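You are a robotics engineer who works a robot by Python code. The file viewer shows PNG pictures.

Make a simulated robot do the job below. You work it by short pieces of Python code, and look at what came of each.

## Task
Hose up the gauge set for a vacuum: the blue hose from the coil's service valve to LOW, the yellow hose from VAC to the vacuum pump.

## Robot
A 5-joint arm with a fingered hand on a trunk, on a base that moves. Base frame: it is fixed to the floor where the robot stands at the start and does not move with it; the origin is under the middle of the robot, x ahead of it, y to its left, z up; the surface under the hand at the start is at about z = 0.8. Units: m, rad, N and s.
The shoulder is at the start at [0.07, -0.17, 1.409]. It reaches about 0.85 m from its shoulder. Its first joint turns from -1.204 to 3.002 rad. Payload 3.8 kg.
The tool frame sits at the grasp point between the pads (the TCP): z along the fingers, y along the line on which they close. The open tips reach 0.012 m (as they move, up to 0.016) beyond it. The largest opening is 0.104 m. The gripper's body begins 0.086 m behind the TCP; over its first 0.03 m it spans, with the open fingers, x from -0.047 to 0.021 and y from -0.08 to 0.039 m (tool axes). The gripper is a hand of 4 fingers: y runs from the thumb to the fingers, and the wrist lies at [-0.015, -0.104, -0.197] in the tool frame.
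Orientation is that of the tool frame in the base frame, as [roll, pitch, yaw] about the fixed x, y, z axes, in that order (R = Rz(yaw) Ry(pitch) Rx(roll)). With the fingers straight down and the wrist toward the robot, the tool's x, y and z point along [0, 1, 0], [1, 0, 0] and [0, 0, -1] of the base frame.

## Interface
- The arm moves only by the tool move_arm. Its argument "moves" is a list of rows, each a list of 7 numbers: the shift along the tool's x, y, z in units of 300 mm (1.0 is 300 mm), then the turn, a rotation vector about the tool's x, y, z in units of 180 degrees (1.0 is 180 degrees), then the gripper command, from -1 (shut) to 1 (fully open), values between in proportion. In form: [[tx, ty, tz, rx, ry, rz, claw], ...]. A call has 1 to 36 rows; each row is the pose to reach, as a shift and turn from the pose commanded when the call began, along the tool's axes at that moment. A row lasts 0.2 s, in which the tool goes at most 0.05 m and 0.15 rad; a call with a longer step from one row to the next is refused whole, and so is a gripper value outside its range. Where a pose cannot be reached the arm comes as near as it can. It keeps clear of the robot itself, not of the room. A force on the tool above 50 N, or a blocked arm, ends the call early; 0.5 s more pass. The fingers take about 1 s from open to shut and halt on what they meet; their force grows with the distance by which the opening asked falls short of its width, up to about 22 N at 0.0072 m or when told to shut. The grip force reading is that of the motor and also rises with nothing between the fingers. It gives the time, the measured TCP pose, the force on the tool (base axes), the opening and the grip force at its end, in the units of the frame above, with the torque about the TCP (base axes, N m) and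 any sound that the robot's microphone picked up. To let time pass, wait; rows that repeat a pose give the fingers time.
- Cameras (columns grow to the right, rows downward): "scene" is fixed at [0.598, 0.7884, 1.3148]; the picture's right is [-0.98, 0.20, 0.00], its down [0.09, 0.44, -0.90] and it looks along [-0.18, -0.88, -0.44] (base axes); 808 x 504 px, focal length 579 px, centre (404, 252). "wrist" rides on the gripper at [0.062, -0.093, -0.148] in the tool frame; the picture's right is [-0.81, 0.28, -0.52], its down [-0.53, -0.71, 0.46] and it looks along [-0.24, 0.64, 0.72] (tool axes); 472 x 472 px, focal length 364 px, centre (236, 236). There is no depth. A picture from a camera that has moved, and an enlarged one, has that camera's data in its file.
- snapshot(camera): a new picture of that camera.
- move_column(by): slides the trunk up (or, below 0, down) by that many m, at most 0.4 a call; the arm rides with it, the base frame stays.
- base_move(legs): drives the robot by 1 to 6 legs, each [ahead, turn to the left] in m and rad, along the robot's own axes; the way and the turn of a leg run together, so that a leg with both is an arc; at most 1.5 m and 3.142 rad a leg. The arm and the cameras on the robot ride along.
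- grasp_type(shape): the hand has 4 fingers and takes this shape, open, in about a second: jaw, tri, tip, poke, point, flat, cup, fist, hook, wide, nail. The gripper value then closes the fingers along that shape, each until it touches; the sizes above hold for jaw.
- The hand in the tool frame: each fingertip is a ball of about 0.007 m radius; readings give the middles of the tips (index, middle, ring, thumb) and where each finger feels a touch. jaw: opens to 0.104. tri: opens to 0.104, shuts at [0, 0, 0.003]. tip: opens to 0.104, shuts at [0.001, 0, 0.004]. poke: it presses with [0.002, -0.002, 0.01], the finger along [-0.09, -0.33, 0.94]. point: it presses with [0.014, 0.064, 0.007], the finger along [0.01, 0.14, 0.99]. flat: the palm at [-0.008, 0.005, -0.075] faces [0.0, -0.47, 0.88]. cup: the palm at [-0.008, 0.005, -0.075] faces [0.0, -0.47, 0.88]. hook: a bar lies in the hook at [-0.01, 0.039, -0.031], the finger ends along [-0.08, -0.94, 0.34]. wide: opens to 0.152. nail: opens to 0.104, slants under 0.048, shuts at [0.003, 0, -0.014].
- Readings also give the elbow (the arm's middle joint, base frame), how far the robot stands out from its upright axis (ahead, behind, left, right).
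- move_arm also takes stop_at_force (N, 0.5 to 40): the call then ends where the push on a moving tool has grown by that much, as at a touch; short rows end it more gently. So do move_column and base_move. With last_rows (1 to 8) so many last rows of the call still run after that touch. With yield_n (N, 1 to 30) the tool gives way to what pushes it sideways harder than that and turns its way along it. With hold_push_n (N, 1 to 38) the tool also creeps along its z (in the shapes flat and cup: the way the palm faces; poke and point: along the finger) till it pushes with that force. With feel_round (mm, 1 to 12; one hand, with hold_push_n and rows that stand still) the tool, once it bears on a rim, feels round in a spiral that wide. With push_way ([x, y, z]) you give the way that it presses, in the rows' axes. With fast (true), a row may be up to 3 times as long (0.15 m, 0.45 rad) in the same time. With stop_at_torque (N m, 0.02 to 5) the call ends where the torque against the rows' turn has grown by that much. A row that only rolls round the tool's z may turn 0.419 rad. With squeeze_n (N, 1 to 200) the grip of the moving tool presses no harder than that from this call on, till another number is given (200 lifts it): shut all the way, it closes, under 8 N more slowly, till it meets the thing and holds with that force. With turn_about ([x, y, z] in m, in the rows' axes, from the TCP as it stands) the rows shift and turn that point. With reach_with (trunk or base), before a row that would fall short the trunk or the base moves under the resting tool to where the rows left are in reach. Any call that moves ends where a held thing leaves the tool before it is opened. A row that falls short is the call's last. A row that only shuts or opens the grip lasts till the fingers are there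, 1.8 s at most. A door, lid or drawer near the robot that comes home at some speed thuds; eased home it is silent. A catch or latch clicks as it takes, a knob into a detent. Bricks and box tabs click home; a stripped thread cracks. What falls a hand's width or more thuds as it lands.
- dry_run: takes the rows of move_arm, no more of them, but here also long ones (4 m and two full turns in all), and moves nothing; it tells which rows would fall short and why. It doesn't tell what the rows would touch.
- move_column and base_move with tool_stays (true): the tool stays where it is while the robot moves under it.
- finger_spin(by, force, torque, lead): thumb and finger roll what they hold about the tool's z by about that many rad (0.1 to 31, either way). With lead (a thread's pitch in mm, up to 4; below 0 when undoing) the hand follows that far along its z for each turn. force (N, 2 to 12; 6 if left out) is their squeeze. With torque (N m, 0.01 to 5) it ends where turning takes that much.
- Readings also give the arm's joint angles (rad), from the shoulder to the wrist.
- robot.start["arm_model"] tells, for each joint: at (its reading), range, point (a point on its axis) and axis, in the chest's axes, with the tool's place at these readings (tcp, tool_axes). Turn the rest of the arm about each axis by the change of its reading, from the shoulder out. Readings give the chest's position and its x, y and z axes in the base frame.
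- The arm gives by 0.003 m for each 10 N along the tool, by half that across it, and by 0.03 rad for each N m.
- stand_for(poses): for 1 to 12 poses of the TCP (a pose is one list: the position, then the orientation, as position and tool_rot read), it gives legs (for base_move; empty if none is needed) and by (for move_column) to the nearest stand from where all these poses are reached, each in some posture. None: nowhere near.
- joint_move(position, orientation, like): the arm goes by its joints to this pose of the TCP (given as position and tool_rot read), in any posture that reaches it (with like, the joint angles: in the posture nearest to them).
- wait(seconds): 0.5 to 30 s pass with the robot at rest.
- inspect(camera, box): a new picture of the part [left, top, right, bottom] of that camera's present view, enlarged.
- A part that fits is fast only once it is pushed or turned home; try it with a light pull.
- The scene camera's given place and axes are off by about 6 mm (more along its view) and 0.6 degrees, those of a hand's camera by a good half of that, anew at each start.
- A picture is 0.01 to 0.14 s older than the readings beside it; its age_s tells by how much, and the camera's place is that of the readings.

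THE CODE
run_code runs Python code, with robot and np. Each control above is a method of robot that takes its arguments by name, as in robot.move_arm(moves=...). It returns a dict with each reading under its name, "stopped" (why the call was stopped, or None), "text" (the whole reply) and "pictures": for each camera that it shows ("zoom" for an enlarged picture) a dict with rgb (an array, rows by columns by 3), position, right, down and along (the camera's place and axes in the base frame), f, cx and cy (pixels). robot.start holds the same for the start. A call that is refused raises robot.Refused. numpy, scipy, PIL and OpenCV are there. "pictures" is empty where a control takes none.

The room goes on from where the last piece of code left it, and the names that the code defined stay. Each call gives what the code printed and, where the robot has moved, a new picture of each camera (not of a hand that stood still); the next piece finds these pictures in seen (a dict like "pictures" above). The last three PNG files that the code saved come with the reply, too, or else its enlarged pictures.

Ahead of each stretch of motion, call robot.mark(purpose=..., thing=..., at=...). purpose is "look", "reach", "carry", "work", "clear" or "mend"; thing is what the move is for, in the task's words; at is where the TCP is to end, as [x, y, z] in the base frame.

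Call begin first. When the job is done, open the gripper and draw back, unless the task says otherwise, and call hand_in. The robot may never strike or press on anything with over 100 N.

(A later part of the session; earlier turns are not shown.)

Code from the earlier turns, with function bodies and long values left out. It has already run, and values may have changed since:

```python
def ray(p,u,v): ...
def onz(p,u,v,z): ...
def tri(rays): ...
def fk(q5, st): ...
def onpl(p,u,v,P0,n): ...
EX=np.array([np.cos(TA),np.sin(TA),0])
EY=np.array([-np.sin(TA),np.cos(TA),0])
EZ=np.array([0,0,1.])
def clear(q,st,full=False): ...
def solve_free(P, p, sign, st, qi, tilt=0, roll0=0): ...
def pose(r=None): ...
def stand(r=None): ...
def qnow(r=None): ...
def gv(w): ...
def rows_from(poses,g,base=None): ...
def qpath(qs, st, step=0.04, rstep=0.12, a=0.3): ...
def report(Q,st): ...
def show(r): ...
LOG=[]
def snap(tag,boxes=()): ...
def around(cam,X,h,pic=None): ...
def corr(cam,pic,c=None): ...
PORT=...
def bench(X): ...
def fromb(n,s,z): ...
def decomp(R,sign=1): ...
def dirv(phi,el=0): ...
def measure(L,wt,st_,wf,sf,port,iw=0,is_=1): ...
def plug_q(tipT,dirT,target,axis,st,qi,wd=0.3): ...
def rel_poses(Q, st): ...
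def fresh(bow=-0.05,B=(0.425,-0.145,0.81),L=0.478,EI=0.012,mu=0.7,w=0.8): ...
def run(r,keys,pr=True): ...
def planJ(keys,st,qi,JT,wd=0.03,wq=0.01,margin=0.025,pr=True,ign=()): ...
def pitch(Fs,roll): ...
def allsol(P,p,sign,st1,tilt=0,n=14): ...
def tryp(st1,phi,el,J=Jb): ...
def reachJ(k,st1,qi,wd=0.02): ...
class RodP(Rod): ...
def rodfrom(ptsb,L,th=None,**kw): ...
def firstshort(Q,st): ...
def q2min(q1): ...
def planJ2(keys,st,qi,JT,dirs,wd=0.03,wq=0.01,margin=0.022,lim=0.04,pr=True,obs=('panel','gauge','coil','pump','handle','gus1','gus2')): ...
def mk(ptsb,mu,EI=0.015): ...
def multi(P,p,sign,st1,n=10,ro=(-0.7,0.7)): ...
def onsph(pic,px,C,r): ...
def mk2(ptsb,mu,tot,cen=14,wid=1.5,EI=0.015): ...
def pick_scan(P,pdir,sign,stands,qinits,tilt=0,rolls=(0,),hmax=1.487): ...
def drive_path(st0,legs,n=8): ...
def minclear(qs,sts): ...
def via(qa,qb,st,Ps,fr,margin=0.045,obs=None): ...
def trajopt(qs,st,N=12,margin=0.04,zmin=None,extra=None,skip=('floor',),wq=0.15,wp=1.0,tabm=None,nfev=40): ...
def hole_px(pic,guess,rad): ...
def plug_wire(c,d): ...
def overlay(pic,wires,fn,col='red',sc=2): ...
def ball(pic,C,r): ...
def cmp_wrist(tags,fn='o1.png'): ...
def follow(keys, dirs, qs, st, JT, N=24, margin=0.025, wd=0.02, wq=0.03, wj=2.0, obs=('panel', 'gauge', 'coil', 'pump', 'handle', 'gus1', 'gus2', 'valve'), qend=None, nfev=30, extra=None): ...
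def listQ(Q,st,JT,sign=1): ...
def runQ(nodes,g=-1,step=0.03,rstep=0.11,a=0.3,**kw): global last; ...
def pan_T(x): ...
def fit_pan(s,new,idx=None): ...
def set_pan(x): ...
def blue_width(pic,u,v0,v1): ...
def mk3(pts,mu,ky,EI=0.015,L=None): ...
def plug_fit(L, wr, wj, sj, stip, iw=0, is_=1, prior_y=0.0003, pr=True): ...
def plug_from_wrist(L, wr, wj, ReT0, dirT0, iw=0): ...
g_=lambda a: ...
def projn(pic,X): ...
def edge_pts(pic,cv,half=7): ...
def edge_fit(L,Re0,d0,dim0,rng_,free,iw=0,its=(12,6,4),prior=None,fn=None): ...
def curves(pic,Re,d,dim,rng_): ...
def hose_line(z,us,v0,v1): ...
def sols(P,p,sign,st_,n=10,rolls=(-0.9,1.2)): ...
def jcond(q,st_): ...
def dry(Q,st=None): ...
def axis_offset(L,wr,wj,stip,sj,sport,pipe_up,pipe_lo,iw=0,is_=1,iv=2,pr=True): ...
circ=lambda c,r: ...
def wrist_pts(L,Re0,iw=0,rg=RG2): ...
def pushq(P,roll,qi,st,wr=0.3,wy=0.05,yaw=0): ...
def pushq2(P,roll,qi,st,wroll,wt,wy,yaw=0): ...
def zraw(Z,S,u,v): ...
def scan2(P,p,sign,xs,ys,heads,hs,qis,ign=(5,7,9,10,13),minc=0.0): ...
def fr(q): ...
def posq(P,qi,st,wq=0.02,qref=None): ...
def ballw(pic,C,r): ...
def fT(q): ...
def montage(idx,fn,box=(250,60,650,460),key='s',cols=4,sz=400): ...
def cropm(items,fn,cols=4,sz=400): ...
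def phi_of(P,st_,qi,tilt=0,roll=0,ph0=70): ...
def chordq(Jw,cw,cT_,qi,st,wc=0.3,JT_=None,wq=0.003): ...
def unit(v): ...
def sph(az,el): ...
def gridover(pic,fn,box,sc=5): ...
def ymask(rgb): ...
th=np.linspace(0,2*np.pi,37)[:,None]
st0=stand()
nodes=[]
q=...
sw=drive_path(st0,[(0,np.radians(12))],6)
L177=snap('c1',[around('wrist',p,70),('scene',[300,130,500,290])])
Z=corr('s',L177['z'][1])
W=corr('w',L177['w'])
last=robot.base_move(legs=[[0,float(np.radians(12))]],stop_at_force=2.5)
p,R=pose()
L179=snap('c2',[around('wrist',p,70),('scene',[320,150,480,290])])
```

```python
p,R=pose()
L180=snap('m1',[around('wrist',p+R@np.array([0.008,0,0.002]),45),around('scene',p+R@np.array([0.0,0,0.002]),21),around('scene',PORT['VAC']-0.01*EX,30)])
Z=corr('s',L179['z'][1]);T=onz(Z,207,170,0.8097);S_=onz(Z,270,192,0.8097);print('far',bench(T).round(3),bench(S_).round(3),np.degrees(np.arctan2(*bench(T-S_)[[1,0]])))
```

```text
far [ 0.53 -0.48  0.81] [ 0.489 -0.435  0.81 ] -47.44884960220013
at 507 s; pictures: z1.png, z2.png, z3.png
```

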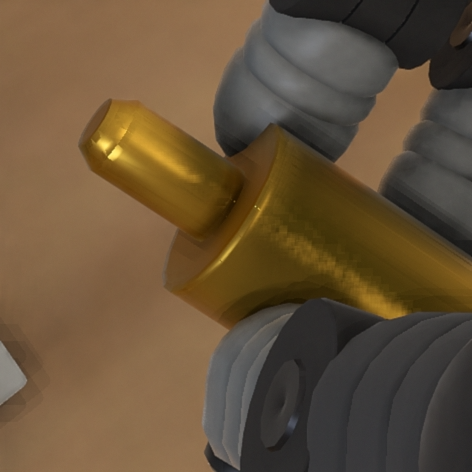

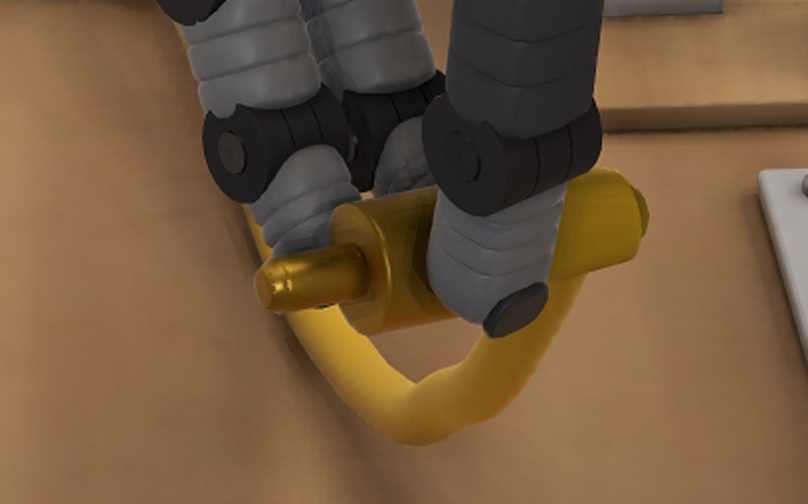

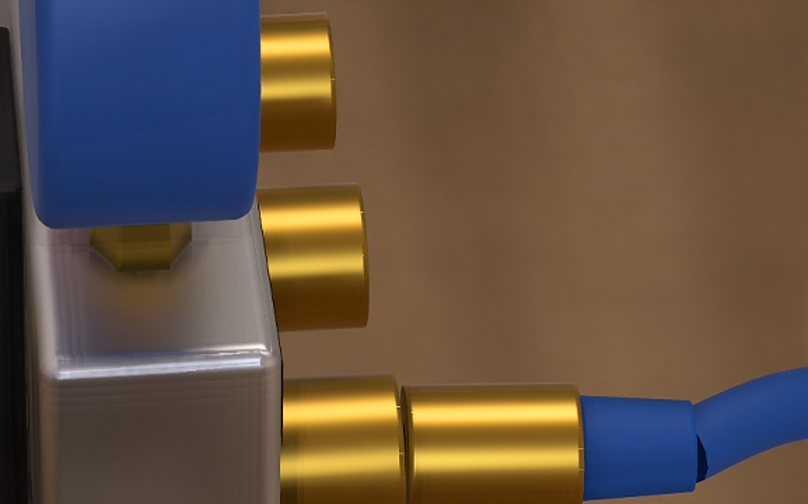

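```python
tipT,dirT=measure(L180,(96,123),(264,288),(222,207),(358,268),PORT['VAC'])
W=corr('w',L180['z'][0]);Z=corr('s',L180['z'][1]);p,R=pose()
# line from both views: pin tip and the sleeve's rear
T=p+R@tipT
J=onpl(Z,630,212,p+R@np.array([0,0.002,0]),R[:,1]);print('joint in tool',(R.T@(J-p)).round(4),(R.T@unit(T-J)).round(3))
print('touch line',last['text'].split('touch:')[1].split('\n')[0])
st0=stand()
tipT0=np.array([0.0255,0.002,0.002]);dirT0=np.array([1,0.03,0.0]);dirT0/=np.linalg.norm(dirT0)
nodes=[];q=qnow()
for P,ph in (((0.432,0.09,0.945),17),((0.41,0.19,0.925),7),((0.403,0.252,0.893),-2)):
    q,ro,e=solve_free(fromb(*P),dirv(ph),1,st0,q,0,0.3);nodes.append(q);print(q.round(2),round(np.degrees(ro)),e.round(5),{k:v for k,v in clear(q,st0,True).items() if v[0]<0.04})
qE,e=plug_q(tipT0,dirT0,PORT['VAC']-0.012*EX,EX,st0,q);print(qE.round(3),e,decomp(fk(qE,st0)[1]),clear(qE,st0,True))
Q=qpath([qnow()]+nodes+[qE],st0,step=0.02,rstep=0.08);report(Q,st0);print(dry(Q))
```

```text
tip-port (n,s,z) mm [  37.3 -252.5   69.8] miss [1.4 1.4] pin len 14.2 dir [0.907 0.419 0.034] | in tool tip [0.0265 0.0017 0.0009] dir [ 0.999  0.029 -0.038]
joint in tool [-0.0324  0.002   0.0037] [ 0.999 -0.006 -0.048]
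touch line  [[0.0094, 0.0104, 0.0027], [-0.0098, 0.0107, 0.0027], -, [0.0, -0.0057, 0.0012]]
[ 0.03  0.29  1.7  -1.92  2.15] 17 0.0 {}
[ 0.19  0.13  1.48 -1.79  2.33] 27 0.0 {'panel': (0.036, 15)}
[ 0.31  0.05  1.21 -1.58  2.5 ] 32 0.0 {'panel': (0.031, 17), 'gauge': (0.036, 7)}
[ 0.356  0.047  1.063 -1.454  2.54 ] 7.057335692157068e-09 {'phi': np.float64(-4.3), 'tilt': np.float64(1.0), 'roll': np.float64(33.9)} {'panel': (0.026, 18), 'gauge': (0.03, 7), 'blow': (0.036, 12)}
19 rows; end [0.4372 0.2233 0.8731] [ 0.36  0.05  1.06 -1.45  2.54] {'coil': (0.026, 9), 'panel': (0.026, 18), 'valve': (0.052, 9), 'gauge': (0.03, 7), 'blow': (0.036, 12)}
every row is in reach
at 507 s; pictures: scene, wrist
```

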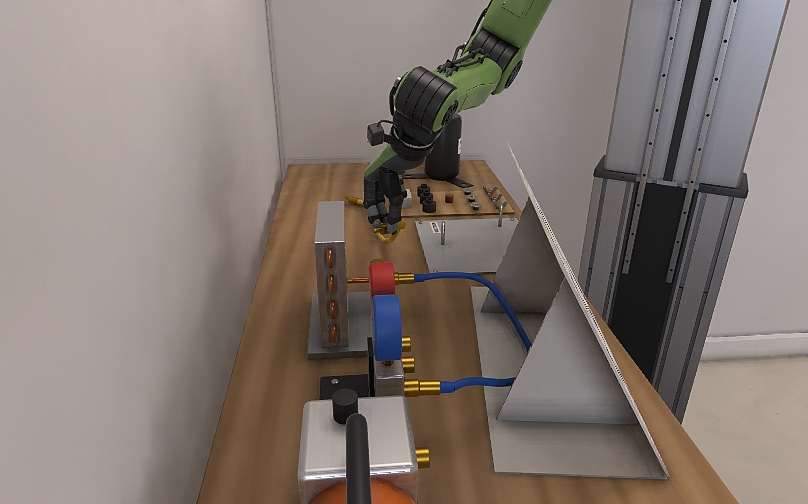

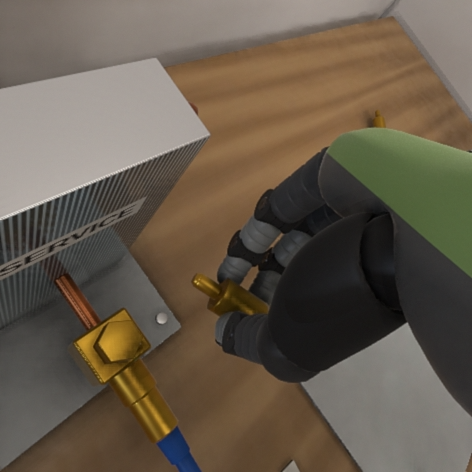

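```python
tipT0=np.array([0.0262,0.0017,0.001]);dirT0=unit(np.array([1,0.01,-0.04]))
ok=runQ(nodes[:2],g=-1,step=0.02,rstep=0.07)
p,R=pose();print(bench(p),decomp(R))
L181=snap('c3',[around('wrist',p,70),('scene',[320,190,520,370])])
```

```text
13 rows; end [0.4271 0.1476 0.925 ] [ 0.19  0.13  1.48 -1.79  2.33] {'coil': (0.026, 9), 'valve': (0.053, 9), 'panel': (0.036, 15), 'gauge': (0.045, 11)}
every row is in reach
{'t': 509.6, 'stopped': None, 'position': [0.4246, 0.1468, 0.9259], 'tool_rot': [-2.672, -0.001, 0.119], 'force': [0.5, 0.0, -1.3], 'moment': [-0.01, -0.02, -0.01], 'gripper_width': 0.0154, 'gripper_force': 22.1, 'joint angles': [0.187, 0.129, 0.0, 1.487, 0.0, -1.798, 2.33], 'chest position': [-0.0371, -0.0689, 1.4742], 'robot x, y, heading': [-0.0374, -0.0705, 0.906]}
fingertips: [[0.0085, 0.0156, 0.0039], [-0.0082, 0.015, 0.0029], [-0.0257, -0.0042, -0.0662], [0.0, -0.011, 0.002]]
touch: [[0.008, 0.0112, 0.0026], [-0.0084, 0.0102, 0.0035], -, [0.0003, -0.0068, 0.0021]]
joints allow a turn about the tool's z of: [0.0, 0.0]
[0.4076 0.1889 0.9259] {'phi': np.float64(6.8), 'tilt': np.float64(0.1), 'roll': np.float64(26.9)}
at 510 s; pictures: scene, wrist, z1.png, z2.png
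```

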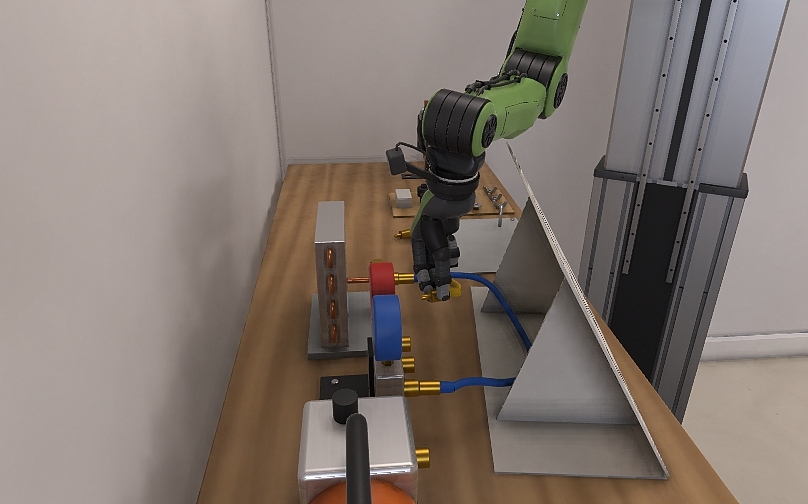

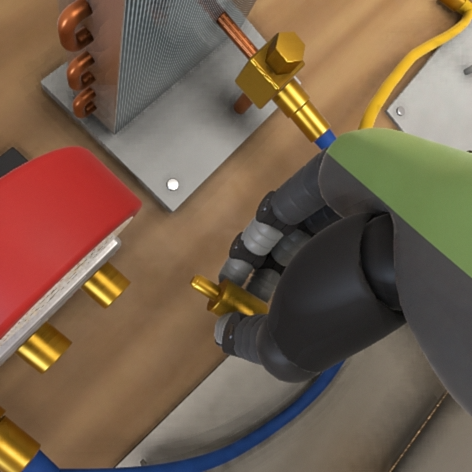

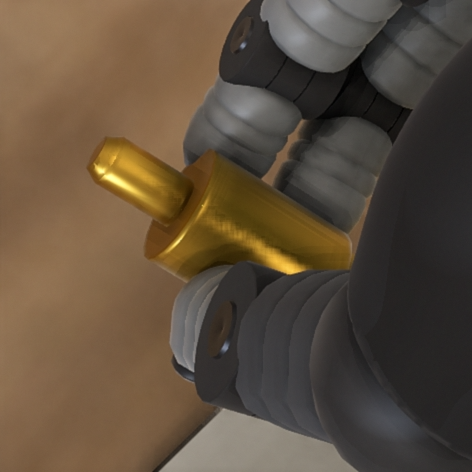

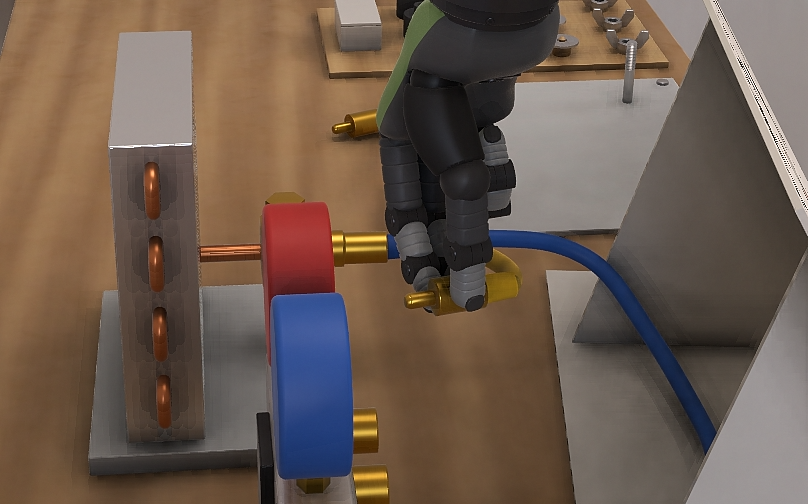

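```python
st0=stand()
qE,e=plug_q(tipT0,dirT0,PORT['VAC']-0.012*EX,EX,st0,nodes[2]);print(qE.round(3),e,decomp(fk(qE,st0)[1]))
ok=runQ([nodes[2],qE],g=-1,step=0.014,rstep=0.06)
p,R=pose();print(bench(p),decomp(R))
L182=snap('v1',[around('wrist',PORT['VAC']-0.01*EX,60),around('scene',PORT['VAC']-0.02*EX,36),('scene',[320,190,520,370])])
```

```text
[ 0.424  0.044  0.961 -1.498  2.531] 2.3631159846252915e-08 {'phi': np.float64(-4.1), 'tilt': np.float64(-1.8), 'roll': np.float64(30.4)}
9 rows; end [0.4363 0.2246 0.8729] [ 0.42  0.04  0.96 -1.5   2.53] {'panel': (0.031, 17), 'gauge': (0.028, 5), 'blow': (0.033, 12)}
every row is in reach
{'t': 511.7, 'stopped': None, 'position': [0.4366, 0.2248, 0.8711], 'tool_rot': [-2.61, 0.029, -0.072], 'force': [0.2, 0.7, -0.1], 'moment': [0.02, -0.01, 0.0], 'gripper_width': 0.0154, 'gripper_force': 21.9, 'joint angles': [0.424, 0.045, 0.0, 0.958, 0.0, -1.494, 2.531], 'chest position': [-0.0368, -0.0685, 1.4742], 'robot x, y, heading': [-0.0374, -0.0705, 0.906]}
fingertips: [[0.0085, 0.0156, 0.0039], [-0.0082, 0.015, 0.0029], [-0.0257, -0.0042, -0.0662], [0.0, -0.011, 0.002]]
touch: [[0.0079, 0.0108, 0.0033], [-0.0077, 0.0101, 0.0024], -, [0.0005, -0.0076, 0.002]]
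joints allow a turn about the tool's z of: [0.0, 0.0]
[0.4117 0.2678 0.8711] {'phi': np.float64(-4.1), 'tilt': np.float64(-1.7), 'roll': np.float64(30.4)}
at 512 s; pictures: scene, wrist, z1.png, z2.png, z3.png
```

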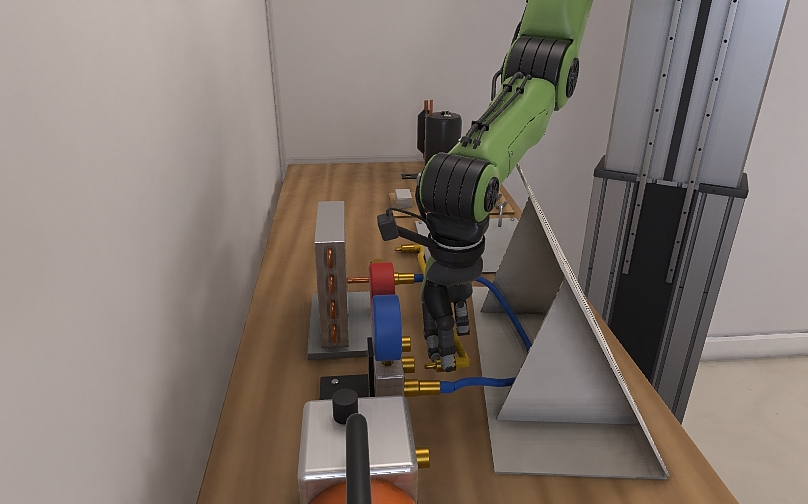

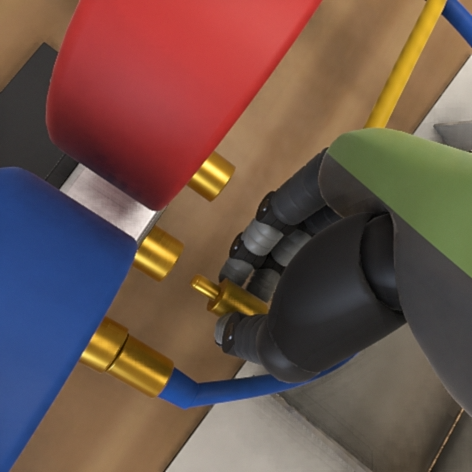

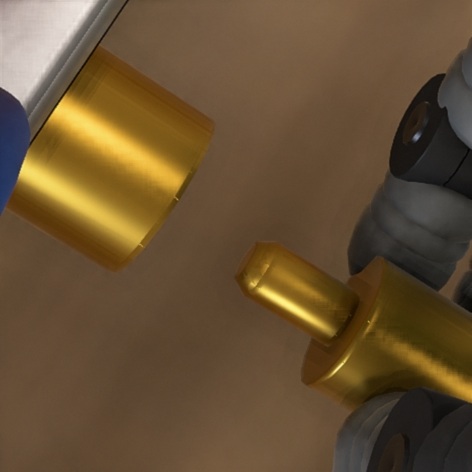

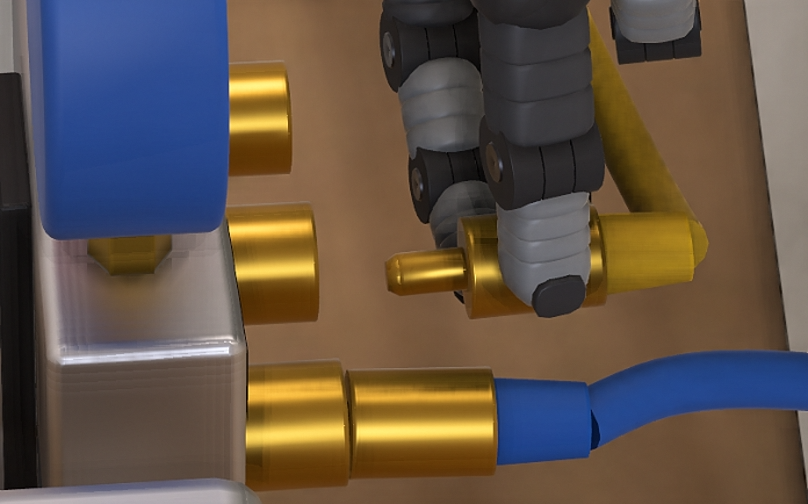

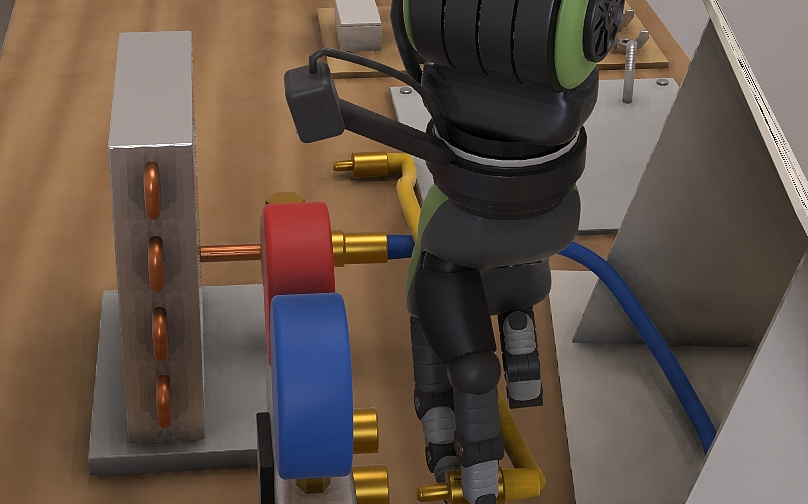

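```python
W=corr('w',L182['z'][0]);Z=corr('s',L182['z'][1]);p,R=pose()
PV,e=tri([ray(W,165.5,196),ray(Z,314,261.5)]);print(bench(PV).round(4),np.round(e,4),(bench(PV-PORT['VAC'])*1e3).round(1))
tipT,dirT=measure(L182,(247,262),(388,275),(342.5,320),(465,267),PV)
T=p+R@tipT
J=onpl(Z,698,246,p+R@np.array([0,0.002,0]),EY)
print('scene line',bench(unit(T-J)).round(3))
overlay(W,plug_wire(T-0.0255*EX,EX)+[PV+0.0102*(np.cos(th)*EY+np.sin(th)*EZ)],'a.png')
overlay(Z,plug_wire(T-0.0255*EX,EX)+[PV+0.0102*(np.cos(th)*EY+np.sin(th)*EZ)],'b.png')
Z3=corr('s',L182['z'][2]);print('far',bench(onz(Z3,334,165,0.8097)).round(3),bench(onz(Z3,410,163,0.8097)).round(3))
```

```text
[0.4495 0.2675 0.8709] [0.0011 0.0011] [0.9 0.4 0.6]
tip-port (n,s,z) mm [-13.2   1.2  -3.2] miss [1.1 1.1] pin len 14.0 dir [ 0.999  0.02  -0.028] | in tool tip [0.0248 0.0012 0.0024] dir [ 1.     0.007 -0.006]
scene line [ 0.999  0.046 -0.007]
far [ 0.434 -0.184  0.81 ] [ 0.38  -0.182  0.81 ]
at 512 s; pictures: a.png, b.png
```

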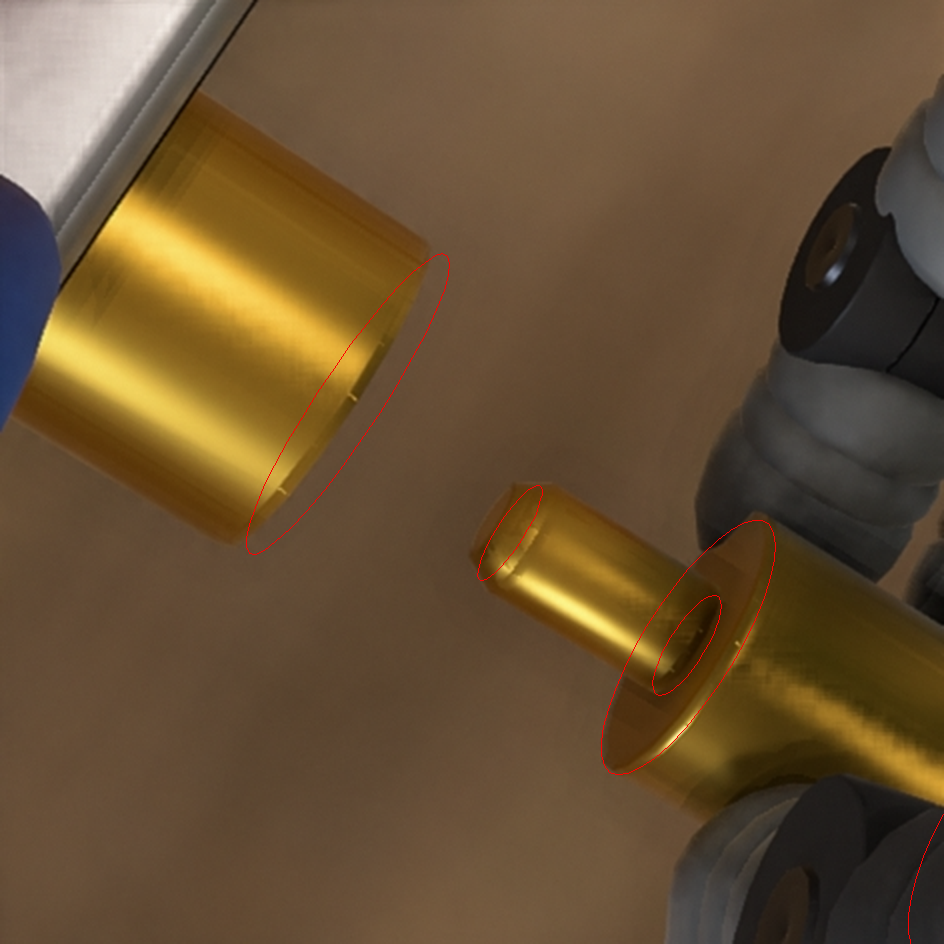

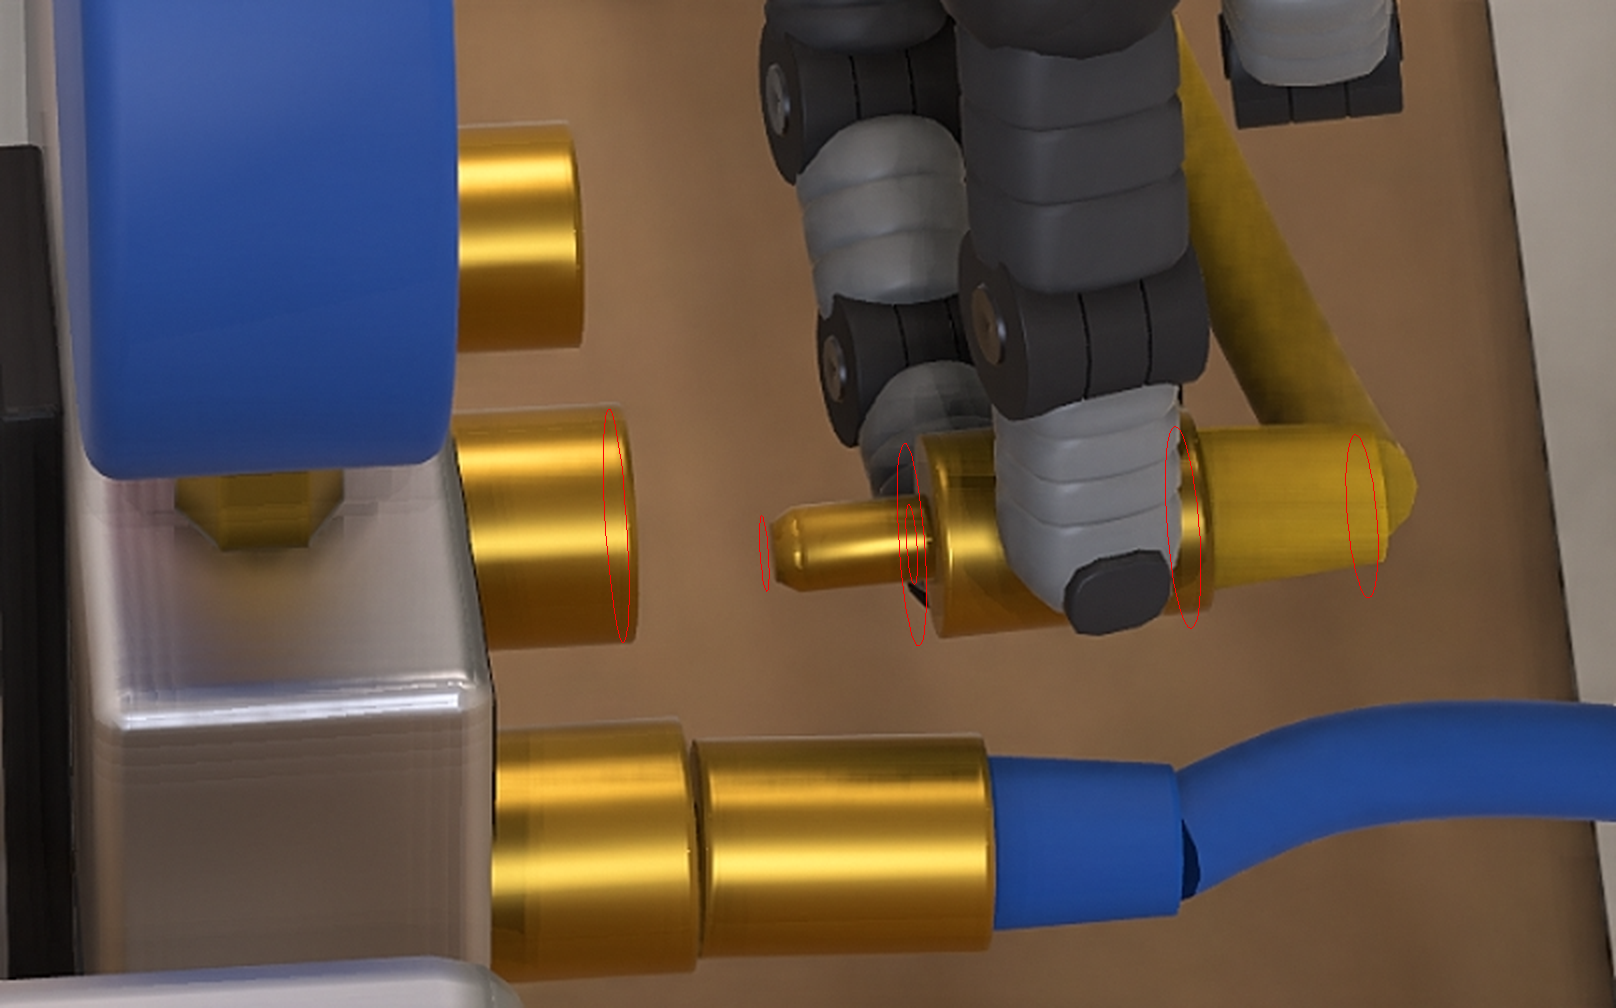

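```python
st0=stand();dirT=unit(np.array([1,0.0,-0.008]))
robot.mark(purpose='work',thing='yellow hose',at=[float(v) for v in PV-0.011*EX])
qa,e=plug_q(tipT,dirT,PV-0.008*EX,EX,st0,qnow());qb,e=plug_q(tipT,dirT,PV-0.003*EX,EX,st0,qa);print(qb,e)
ok=runQ([qa,qb],g=-1,step=0.004,rstep=0.03,stop_at_force=4)
p,R=pose();print(bench(p),decomp(R))
L183=snap('v2',[around('wrist',PV-0.005*EX,50),around('scene',PV-0.012*EX,30)])
```

```text
[ 0.4228  0.056   0.9672 -1.4818  2.5529] 2.8751644380585274e-09
4 rows; end [0.4468 0.2229 0.8745] [ 0.42  0.06  0.97 -1.48  2.55] {'panel': (0.033, 18), 'gauge': (0.02, 5), 'blow': (0.033, 12)}
every row is in reach
{'t': 513.3, 'stopped': None, 'position': [0.4461, 0.2248, 0.8748], 'tool_rot': [-2.596, 0.006, -0.095], 'force': [0.4, -0.8, -0.3], 'moment': [-0.03, -0.02, -0.02], 'gripper_width': 0.0153, 'gripper_force': 21.4, 'joint angles': [0.421, 0.056, 0.0, 0.974, 0.0, -1.48, 2.552], 'chest position': [-0.037, -0.0688, 1.4742], 'robot x, y, heading': [-0.0374, -0.0705, 0.906]}
fingertips: [[0.0094, 0.0137, 0.0039], [-0.0082, 0.015, 0.0029], [-0.0257, -0.0042, -0.0662], [0.0012, -0.0116, 0.0023]]
touch: [[0.0083, 0.011, 0.0027], [-0.0073, 0.0103, 0.0021], -, [0.0007, -0.007, 0.0019]]
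joints allow a turn about the tool's z of: [0.0, 0.0]
[0.4211 0.2687 0.8748] {'phi': np.float64(-5.4), 'tilt': np.float64(-0.3), 'roll': np.float64(31.3)}
at 514 s; pictures: scene, wrist, z1.png, z2.png
```

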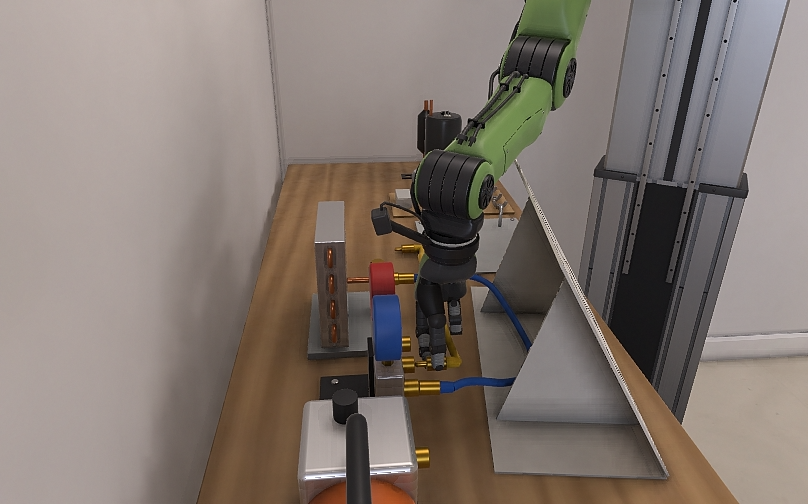

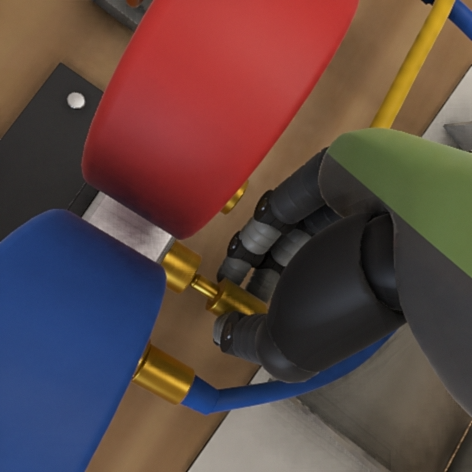

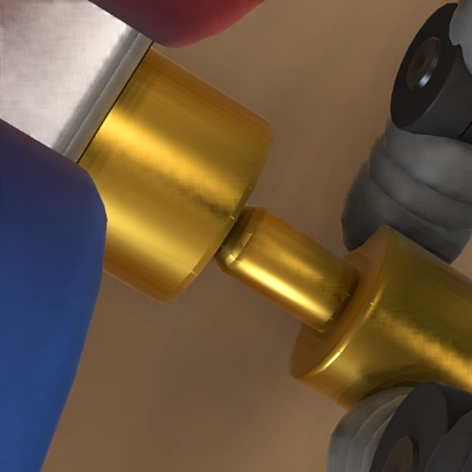

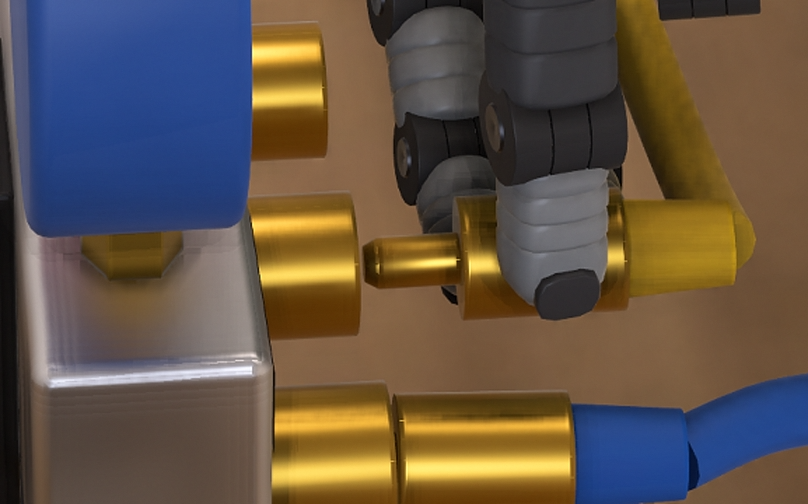

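```python
W=corr('w',L183['z'][0]);Z=corr('s',L183['z'][1]);p,R=pose();st0=stand()
PV,e=tri([ray(W,218,216.5),ray(Z,352,263.5)]);print(bench(PV).round(4),np.round(e,4))
tipT,dT=measure(L183,(231,231),(364,264),(339,301),(456,258),PV)
T=p+R@tipT;off_=bench(T-PV);print(off_)
tgt=lambda dn:T+EX*(dn-off_[0])-0.7*(EY*off_[1]+EZ*off_[2])
qs=[];q=qnow()
for dn in (0.0,0.004,0.0075):
    q,e=plug_q(tipT,dirT,tgt(dn),EX,st0,q);qs.append(q)
ok=runQ(qs,g=-1,step=0.003,rstep=0.03,stop_at_force=3.5,hold=True)
p,R=pose();print(bench(p),decomp(R))
L184=snap('v3',[around('wrist',PV-0.005*EX,50),around('scene',PV-0.012*EX,30)])
```

```text
[0.449  0.2665 0.8703] [0.0004 0.0004]
tip-port (n,s,z) mm [-1.8  0.6  0.2] miss [0.4 0.5] pin len 13.5 dir [ 0.999 -0.032 -0.023] | in tool tip [0.0262 0.0037 0.0026] dir [ 0.999  0.041 -0.006]
[-0.0018  0.0006  0.0002]
4 rows; end [0.4566 0.2225 0.8755] [ 0.45  0.07  0.92 -1.47  2.55] {'panel': (0.039, 18), 'gauge': (0.011, 5), 'blow': (0.035, 12)}
every row is in reach
{'t': 515.0, 'stopped': "stopped in row 5: the force on the tool changed by as much as was asked; the commanded pose now lies on the row's line, as far along as the tool got", 'position': [0.4534, 0.2222, 0.8756], 'tool_rot': [-2.612, 0.009, -0.096], 'force': [0.5, -0.7, -0.4], 'moment': [-0.02, -0.03, 0.03], 'gripper_width': 0.0153, 'gripper_force': 22.1, 'joint angles': [0.45, 0.065, 0.0, 0.923, 0.0, -1.475, 2.546], 'chest position': [-0.0371, -0.0688, 1.4742], 'robot x, y, heading': [-0.0374, -0.0705, 0.906]}
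fingertips: [[0.0094, 0.0137, 0.0039], [-0.0082, 0.015, 0.0029], [-0.0257, -0.0042, -0.0662], [0.0012, -0.0116, 0.0023]]
touch: [[0.0092, 0.011, 0.0022], [-0.0083, 0.0098, 0.002], -, [0.0006, -0.0073, 0.0022]]
joints allow a turn about the tool's z of: [0.0, 0.0]
stopped in row 5: the force on the tool changed by as much as was asked; the commanded pose now lies on the row's line, as far along as the tool got
[0.4286 0.2669 0.8756] {'phi': np.float64(-5.5), 'tilt': np.float64(-0.5), 'roll': np.float64(30.3)}
at 515 s; pictures: scene, wrist, z1.png, z2.png
```

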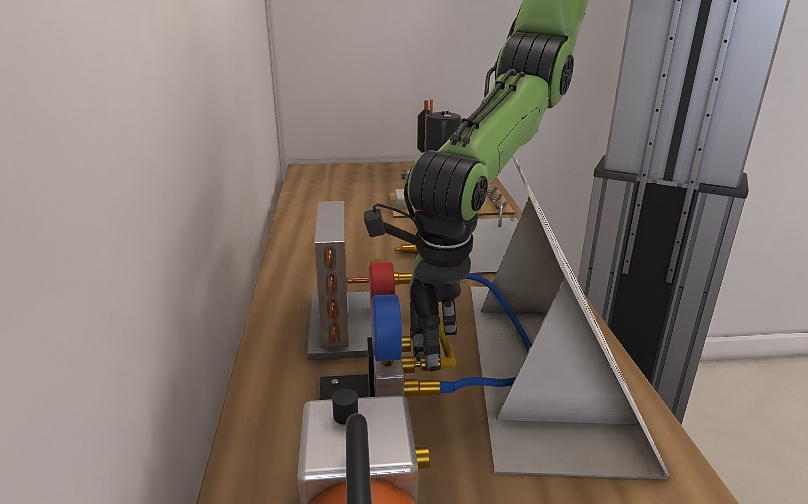

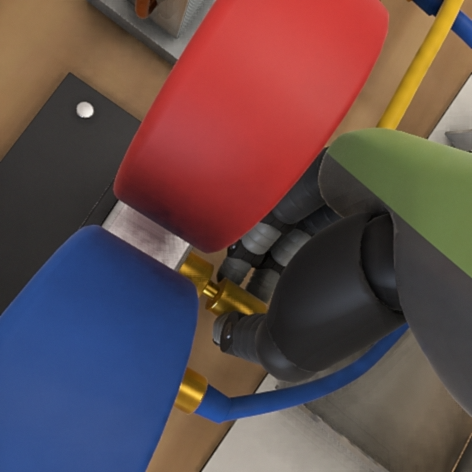

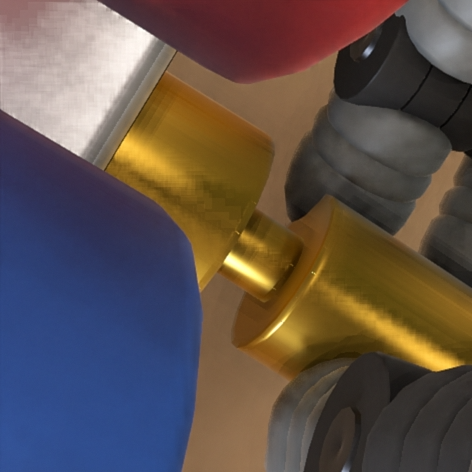

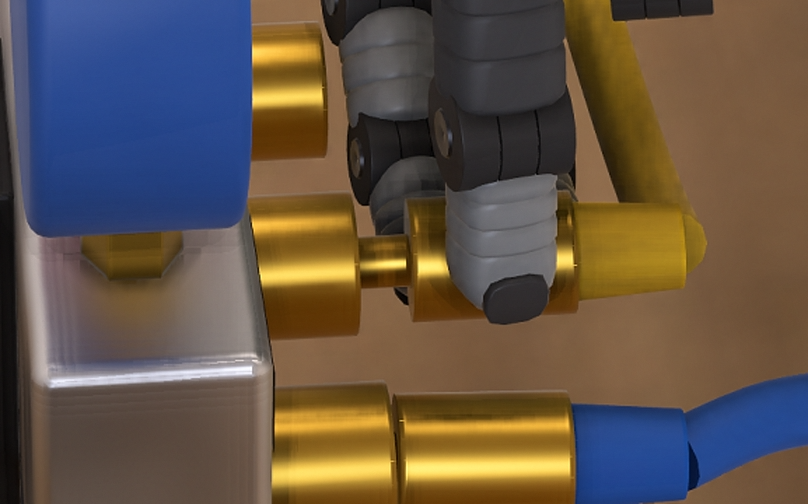

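```python
for i,d_ in enumerate(LOG):
    r=d_['r']
    if not r: continue
    p_,R_=pose(r)
    for nm in ('LOW','SV'):
        if np.linalg.norm(p_-PORT[nm])<0.045:
            print(i,d_['tag'],nm,r['t'],(bench(p_-PORT[nm])*1e3).round(1),[float(v) for v in decomp(R_).values()],'w',r['gripper_width'],r['gripper_force'],'F',bench(np.array(r['force'])).round(1),'M',r['moment'],[l for l in r['text'].split('\n') if l.startswith('touch') or l.startswith('sound') or 'heard' in l])
```

```text
37 preLOW LOW 148.9 [-42.7  -2.2   2.4] [-4.0, -1.0, 36.0] w 0.0113 21.6 F [ 0.4 -0.2 -0.8] M [-0.04, -0.03, 0.09] ['touch: [[0.0088, 0.0079, 0.0037], [-0.0092, 0.0105, 0.0026], -, [-0.0007, -0.0085, 0.0039]]']
38 preLOW2 LOW 150.3 [-28.6  -3.    4.3] [-11.3, -1.5, 34.3] w 0.0112 22.5 F [ 0.6  0.1 -0.2] M [-0.08, 0.0, 0.04] ['touch: [[0.0081, 0.008, 0.0035], [-0.0099, 0.0099, 0.0021], -, [-0.0013, -0.009, 0.0038]]']
39 inLOW LOW 151.9 [-23.4   0.6   4.2] [-12.7, -2.8, 31.8] w 0.0112 22.4 F [-1.3 -0.8  0. ] M [-0.04, -0.03, 0.03] ['touch: [[0.01, 0.0075, 0.0023], [-0.0087, 0.0106, 0.0036], -, [-0.0007, -0.0092, 0.003]]']
40 inLOW2 LOW 153.8 [-12.7   0.8   1.5] [-12.7, -2.8, 30.8] w 0.0116 22.4 F [-10.   -0.9   0.2] M [-0.01, 0.02, -0.07] ['touch: [[0.0088, 0.0071, 0.0031], [-0.0091, 0.0103, 0.0031], -, [-0.0042, -0.0084, 0.0033]]']
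41 inLOW3 LOW 155.2 [-12.9  -0.8   1.4] [-12.7, -2.7, 30.9] w 0.0116 22.1 F [-16.   -0.9  -1.1] M [-0.07, -0.01, -0.21] ['touch: [[0.0089, 0.0074, 0.0018], [-0.0095, 0.0096, 0.003], -, [-0.0053, -0.0082, 0.0034]]']
42 unload LOW 156.1 [-13.1   0.3   2. ] [-13.1, -2.3, 31.7] w 0.0111 21.8 F [-5.8  0.  -3.4] M [-0.01, 0.04, -0.05] ['touch: [[0.0087, 0.0081, 0.0037], [-0.0088, 0.0099, 0.0027], -, [-0.0042, -0.0077, 0.0038]]']
43 slid LOW 158.3 [-23.1   0.    3.2] [-12.1, -2.4, 32.4] w 0.0256 0.1 F [2.4 2.8 1.1] M [0.0, 0.01, 0.04] []
44 regrip LOW 160.1 [-22.3   1.   -0. ] [-12.5, -2.9, 31.6] w 0.0071 21.9 F [-1.6 -0.5 -0.5] M [-0.01, 0.03, 0.0] ['touch: [[0.0086, 0.0068, 0.0035], [-0.0048, 0.0083, 0.0036], -, [0.0006, -0.0087, 0.0016]]']
45 pullLOW LOW 163.6 [-18.4   1.4   1.5] [-12.7, -2.3, 32.5] w 0.0067 22.2 F [2.9 1.1 0.8] M [0.03, -0.03, 0.02] ['touch: [[0.0088, 0.0066, 0.0033], [-0.0082, 0.0076, 0.0027], -, [0.0001, -0.008, 0.001]]']
55 54 SV 195.9 [-37.3  -0.6   1.5] [-5.7, 0.1, 17.9] w 0.0067 22.0 F [-0.8 -1.   4.5] M [0.01, -0.03, 0.03] ['touch: [[0.0069, 0.008, 0.0025], [-0.0062, 0.0053, 0.0023], -, [0.0055, -0.006, 0.0025]]']
56 55 SV 196.4 [-37.2  -0.5   1.4] [-5.6, 0.0, 18.0] w 0.0067 21.9 F [-0.5 -1.3  3.5] M [-0.05, 0.0, 0.06] ['touch: [[0.007, 0.0062, 0.0035], [-0.0072, 0.0053, 0.0034], -, [0.0056, -0.0059, 0.0026]]']
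57 SV SV 196.4 [-37.2  -0.5   1.4] [-5.6, 0.0, 18.0] w 0.0067 21.9 F [-0.5 -1.3  3.5] M [-0.05, 0.0, 0.06] ['touch: [[0.007, 0.0062, 0.0035], [-0.0072, 0.0053, 0.0034], -, [0.0056, -0.0059, 0.0026]]']
115 L115 SV 366.7 [-37.5  -2.8   0.7] [174.3, 2.9, 42.7] w 0.0111 21.7 F [ 0.7 -1.4 -0.7] M [0.05, 0.02, 0.0] ['touch: [[0.0088, 0.0078, 0.003], [-0.0088, 0.0075, 0.002], -, [0.0006, -0.0078, 0.001]]']
116 L116 SV 366.7 [-37.5  -2.8   0.7] [174.3, 2.9, 42.7] w 0.0111 21.7 F [ 0.7 -1.4 -0.7] M [0.05, 0.02, 0.0] ['touch: [[0.0088, 0.0078, 0.003], [-0.0088, 0.0075, 0.002], -, [0.0006, -0.0078, 0.001]]']
117 L117 SV 368.3 [-29.6  -0.9  -2.3] [174.4, 2.4, 42.6] w 0.0013 22.2 F [-0.6 -1.3 -0.1] M [-0.01, 0.03, -0.01] ['touch: [[0.0083, 0.0129, -0.0173], [-0.0042, 0.0133, -0.0174], -, [0.0033, -0.0029, -0.0197]]']
118 L118 SV 368.3 [-29.6  -0.9  -2.3] [174.4, 2.4, 42.6] w 0.0013 22.2 F [-0.6 -1.3 -0.1] M [-0.01, 0.03, -0.01] ['touch: [[0.0083, 0.0129, -0.0173], [-0.0042, 0.0133, -0.0174], -, [0.0033, -0.0029, -0.0197]]']
127 L127 SV 388.5 [-35.8   1.7   5.1] [176.4, 0.9, -6.7] w 0.0112 21.4 F [ 0.1 -1.2  0.1] M [0.04, -0.01, 0.02] ['touch: [[0.0076, 0.0074, 0.0027], [-0.0096, 0.0074, 0.0023], -, [-0.0002, -0.0105, 0.0035]]']
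128 L128 SV 389.4 [-29.7  -0.2   3.2] [174.8, 0.3, -5.0] w 0.0112 21.3 F [-0.2 -0.7 -0.4] M [0.05, 0.01, 0.0] ['touch: [[0.0079, 0.0076, 0.0033], [-0.0091, 0.0066, 0.0026], -, [-0.0006, -0.0101, 0.0032]]']
129 L129 SV 390.3 [-21.1   0.4   5. ] [173.7, -0.3, -4.4] w 0.0112 22.4 F [-1.8 -0.9 -1. ] M [0.02, 0.03, 0.03] ['touch: [[0.0081, 0.0072, 0.0028], [-0.0094, 0.0073, 0.0033], -, [-0.0006, -0.0102, 0.0033]]']
130 L130 SV 391.8 [-10.7   0.4   6.9] [174.5, 0.7, -5.0] w 0.0105 22.1 F [-12.3  -2.2  -2.4] M [-0.01, 0.03, 0.08] ['touch: [[0.0071, 0.0087, 0.0039], [-0.0081, 0.0072, 0.0037], -, [0.0048, -0.0101, 0.0035]]']
131 L131 SV 393.5 [-25.1   1.6   2.9] [174.4, 0.5, -5.8] w 0.0265 0.2 F [-0.2 -0.  -0.1] M [-0.01, -0.02, -0.01] []
132 L132 SV 395.9 [-16.    0.5   3.1] [174.2, 0.9, -6.2] w 0.0103 21.9 F [-13.    0.1  -0.4] M [0.02, 0.0, 0.06] ['touch: [[0.0104, 0.0056, 0.004], [-0.0075, 0.0074, 0.0039], -, [0.0028, -0.0104, 0.0015]]', 'heard: snap']
133 L133 SV 396.4 [-17.6   0.4   2.9] [174.2, 0.8, -6.2] w 0.0113 21.5 F [-5.8  0.6  0.7] M [0.03, -0.02, -0.04] ['touch: [[0.0092, 0.0049, 0.0034], [-0.0077, 0.0071, 0.0044], -, [0.0015, -0.0098, 0.0024]]']
134 L134 SV 397.5 [-20.6   0.6   2.1] [174.2, 0.2, -5.8] w 0.0118 22.6 F [6.2 0.  2.4] M [0.0, -0.04, -0.06] ['touch: [[0.009, 0.004, 0.0039], [-0.0086, 0.0066, 0.0031], -, [-0.0003, -0.0114, 0.002]]']
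135 now SV 397.5 [-20.6   0.6   2.1] [174.2, 0.2, -5.8] w 0.0118 22.6 F [6.2 0.  2.4] M [0.0, -0.04, -0.06] ['touch: [[0.009, 0.004, 0.0039], [-0.0086, 0.0066, 0.0031], -, [-0.0003, -0.0114, 0.002]]']
136 prepush SV 400.2 [-20.3   0.4   2.2] [174.2, 0.2, -5.8] w 0.0279 0.1 F [-0.1 -0.3  0. ] M [-0.02, 0.04, -0.03] []
at 515 s; pictures: none, as the robot has not moved
```

```python
st0=stand();p,R=pose();T=p+R@tipT
qs=[];q=qnow()
for dn in (0.0025,0.005):
    q,e=plug_q(tipT,dirT,T+EX*dn,EX,st0,q);qs.append(q)
ok=runQ(qs,g=-1,step=0.002,rstep=0.03,hold=True)
p,R=pose();print((bench(p-PV)*1e3).round(1),decomp(R))
L185=snap('v4',[around('wrist',PV-0.005*EX,50),around('scene',PV-0.012*EX,30)])
```

```text
4 rows; end [0.4594 0.2213 0.8746] [ 0.46  0.07  0.9  -1.47  2.54] {'panel': (0.043, 18), 'gauge': (0.008, 5), 'blow': (0.035, 12)}
every row is in reach
{'t': 516.5, 'stopped': None, 'position': [0.4562, 0.2224, 0.874], 'tool_rot': [-2.617, 0.009, -0.095], 'force': [-5.4, -0.9, 0.0], 'moment': [-0.05, -0.03, -0.04], 'gripper_width': 0.0154, 'gripper_force': 22.1, 'joint angles': [0.464, 0.068, 0.0, 0.897, 0.0, -1.468, 2.543], 'chest position': [-0.0381, -0.0694, 1.474], 'robot x, y, heading': [-0.0375, -0.0705, 0.906]}
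mean force: [-4.4, -0.52, 0.35]
fingertips: [[0.0094, 0.0137, 0.0039], [-0.0082, 0.015, 0.0029], [-0.0257, -0.0042, -0.0662], [0.0012, -0.0116, 0.0023]]
touch: [[0.0086, 0.0108, 0.0033], [-0.0087, 0.0094, 0.0022], -, [0.0007, -0.0068, 0.0017]]
joints allow a turn about the tool's z of: [0.0, 0.0]
[-17.6   0.8   3.7] {'phi': np.float64(-5.4), 'tilt': np.float64(-0.5), 'roll': np.float64(30.1)}
at 517 s; pictures: scene, wrist, z1.png, z2.png
```

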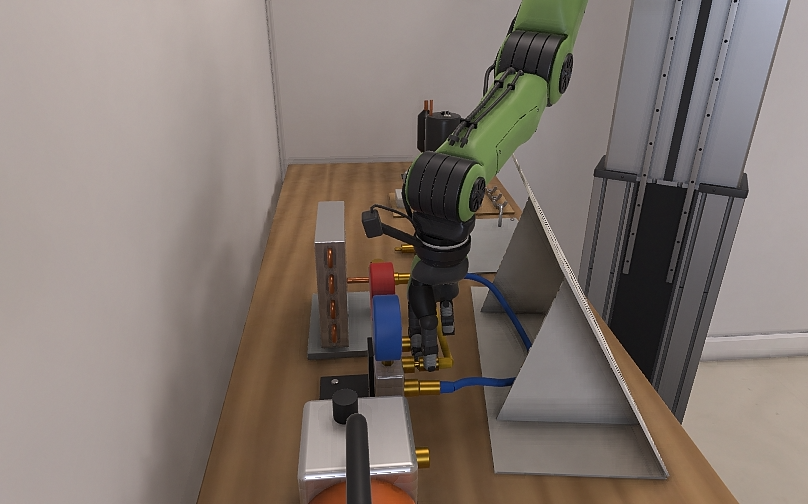

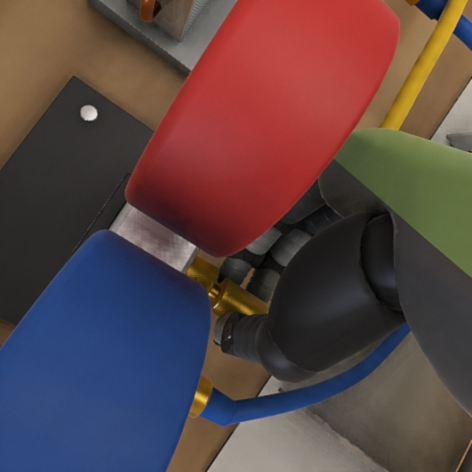

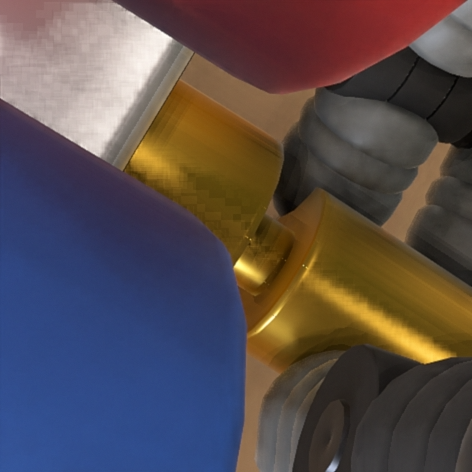

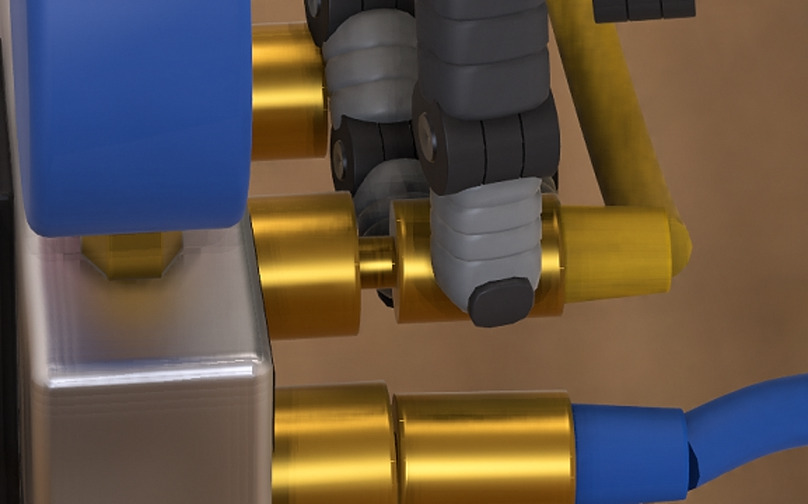

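```python
st0=stand();p,R=pose();T=p+R@tipT
qs=[];q=qnow()
for dn in (-0.0012,-0.0012,-0.0045,-0.0082,-0.0082):
    q,e=plug_q(tipT,dirT,T+EX*dn,EX,st0,q);qs.append(q)
rows=rows_from(rel_poses(qs,st0),[-1]+[gv(0.025)]*4)
t_=robot.dry_run(moves=rows)['text'].split('\n')[0];print(t_)
if 'every row' in t_:
    last=robot.move_arm(moves=rows);show(last)
p,R=pose();print((bench(p-PV)*1e3).round(1),decomp(R))
L186=snap('v5',[around('wrist',PV-0.012*EX,55),around('scene',PV-0.018*EX,30)])
```

```text
every row is in reach
{'t': 518.3, 'stopped': None, 'position': [0.4493, 0.2232, 0.8751], 'tool_rot': [-2.606, 0.008, -0.096], 'force': [0.0, -0.2, -0.7], 'moment': [0.02, 0.02, 0.01], 'gripper_width': 0.0232, 'gripper_force': 0.0, 'joint angles': [0.44, 0.061, 0.0, 0.939, 0.0, -1.475, 2.55], 'chest position': [-0.0367, -0.0693, 1.4733], 'robot x, y, heading': [-0.0374, -0.0705, 0.906]}
fingertips: [[0.009, 0.0188, 0.0041], [-0.0075, 0.0166, 0.0026], [-0.0257, -0.0042, -0.0662], [0.0001, -0.0158, 0.0022]]
touch: [-, [-0.0058, 0.0111, 0.0031], -, -]
joints allow a turn about the tool's z of: [0.0, 0.0]
[-24.6   0.9   4.8] {'phi': np.float64(-5.5), 'tilt': np.float64(-0.5), 'roll': np.float64(30.7)}
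at 518 s; pictures: scene, wrist, z1.png, z2.png
```

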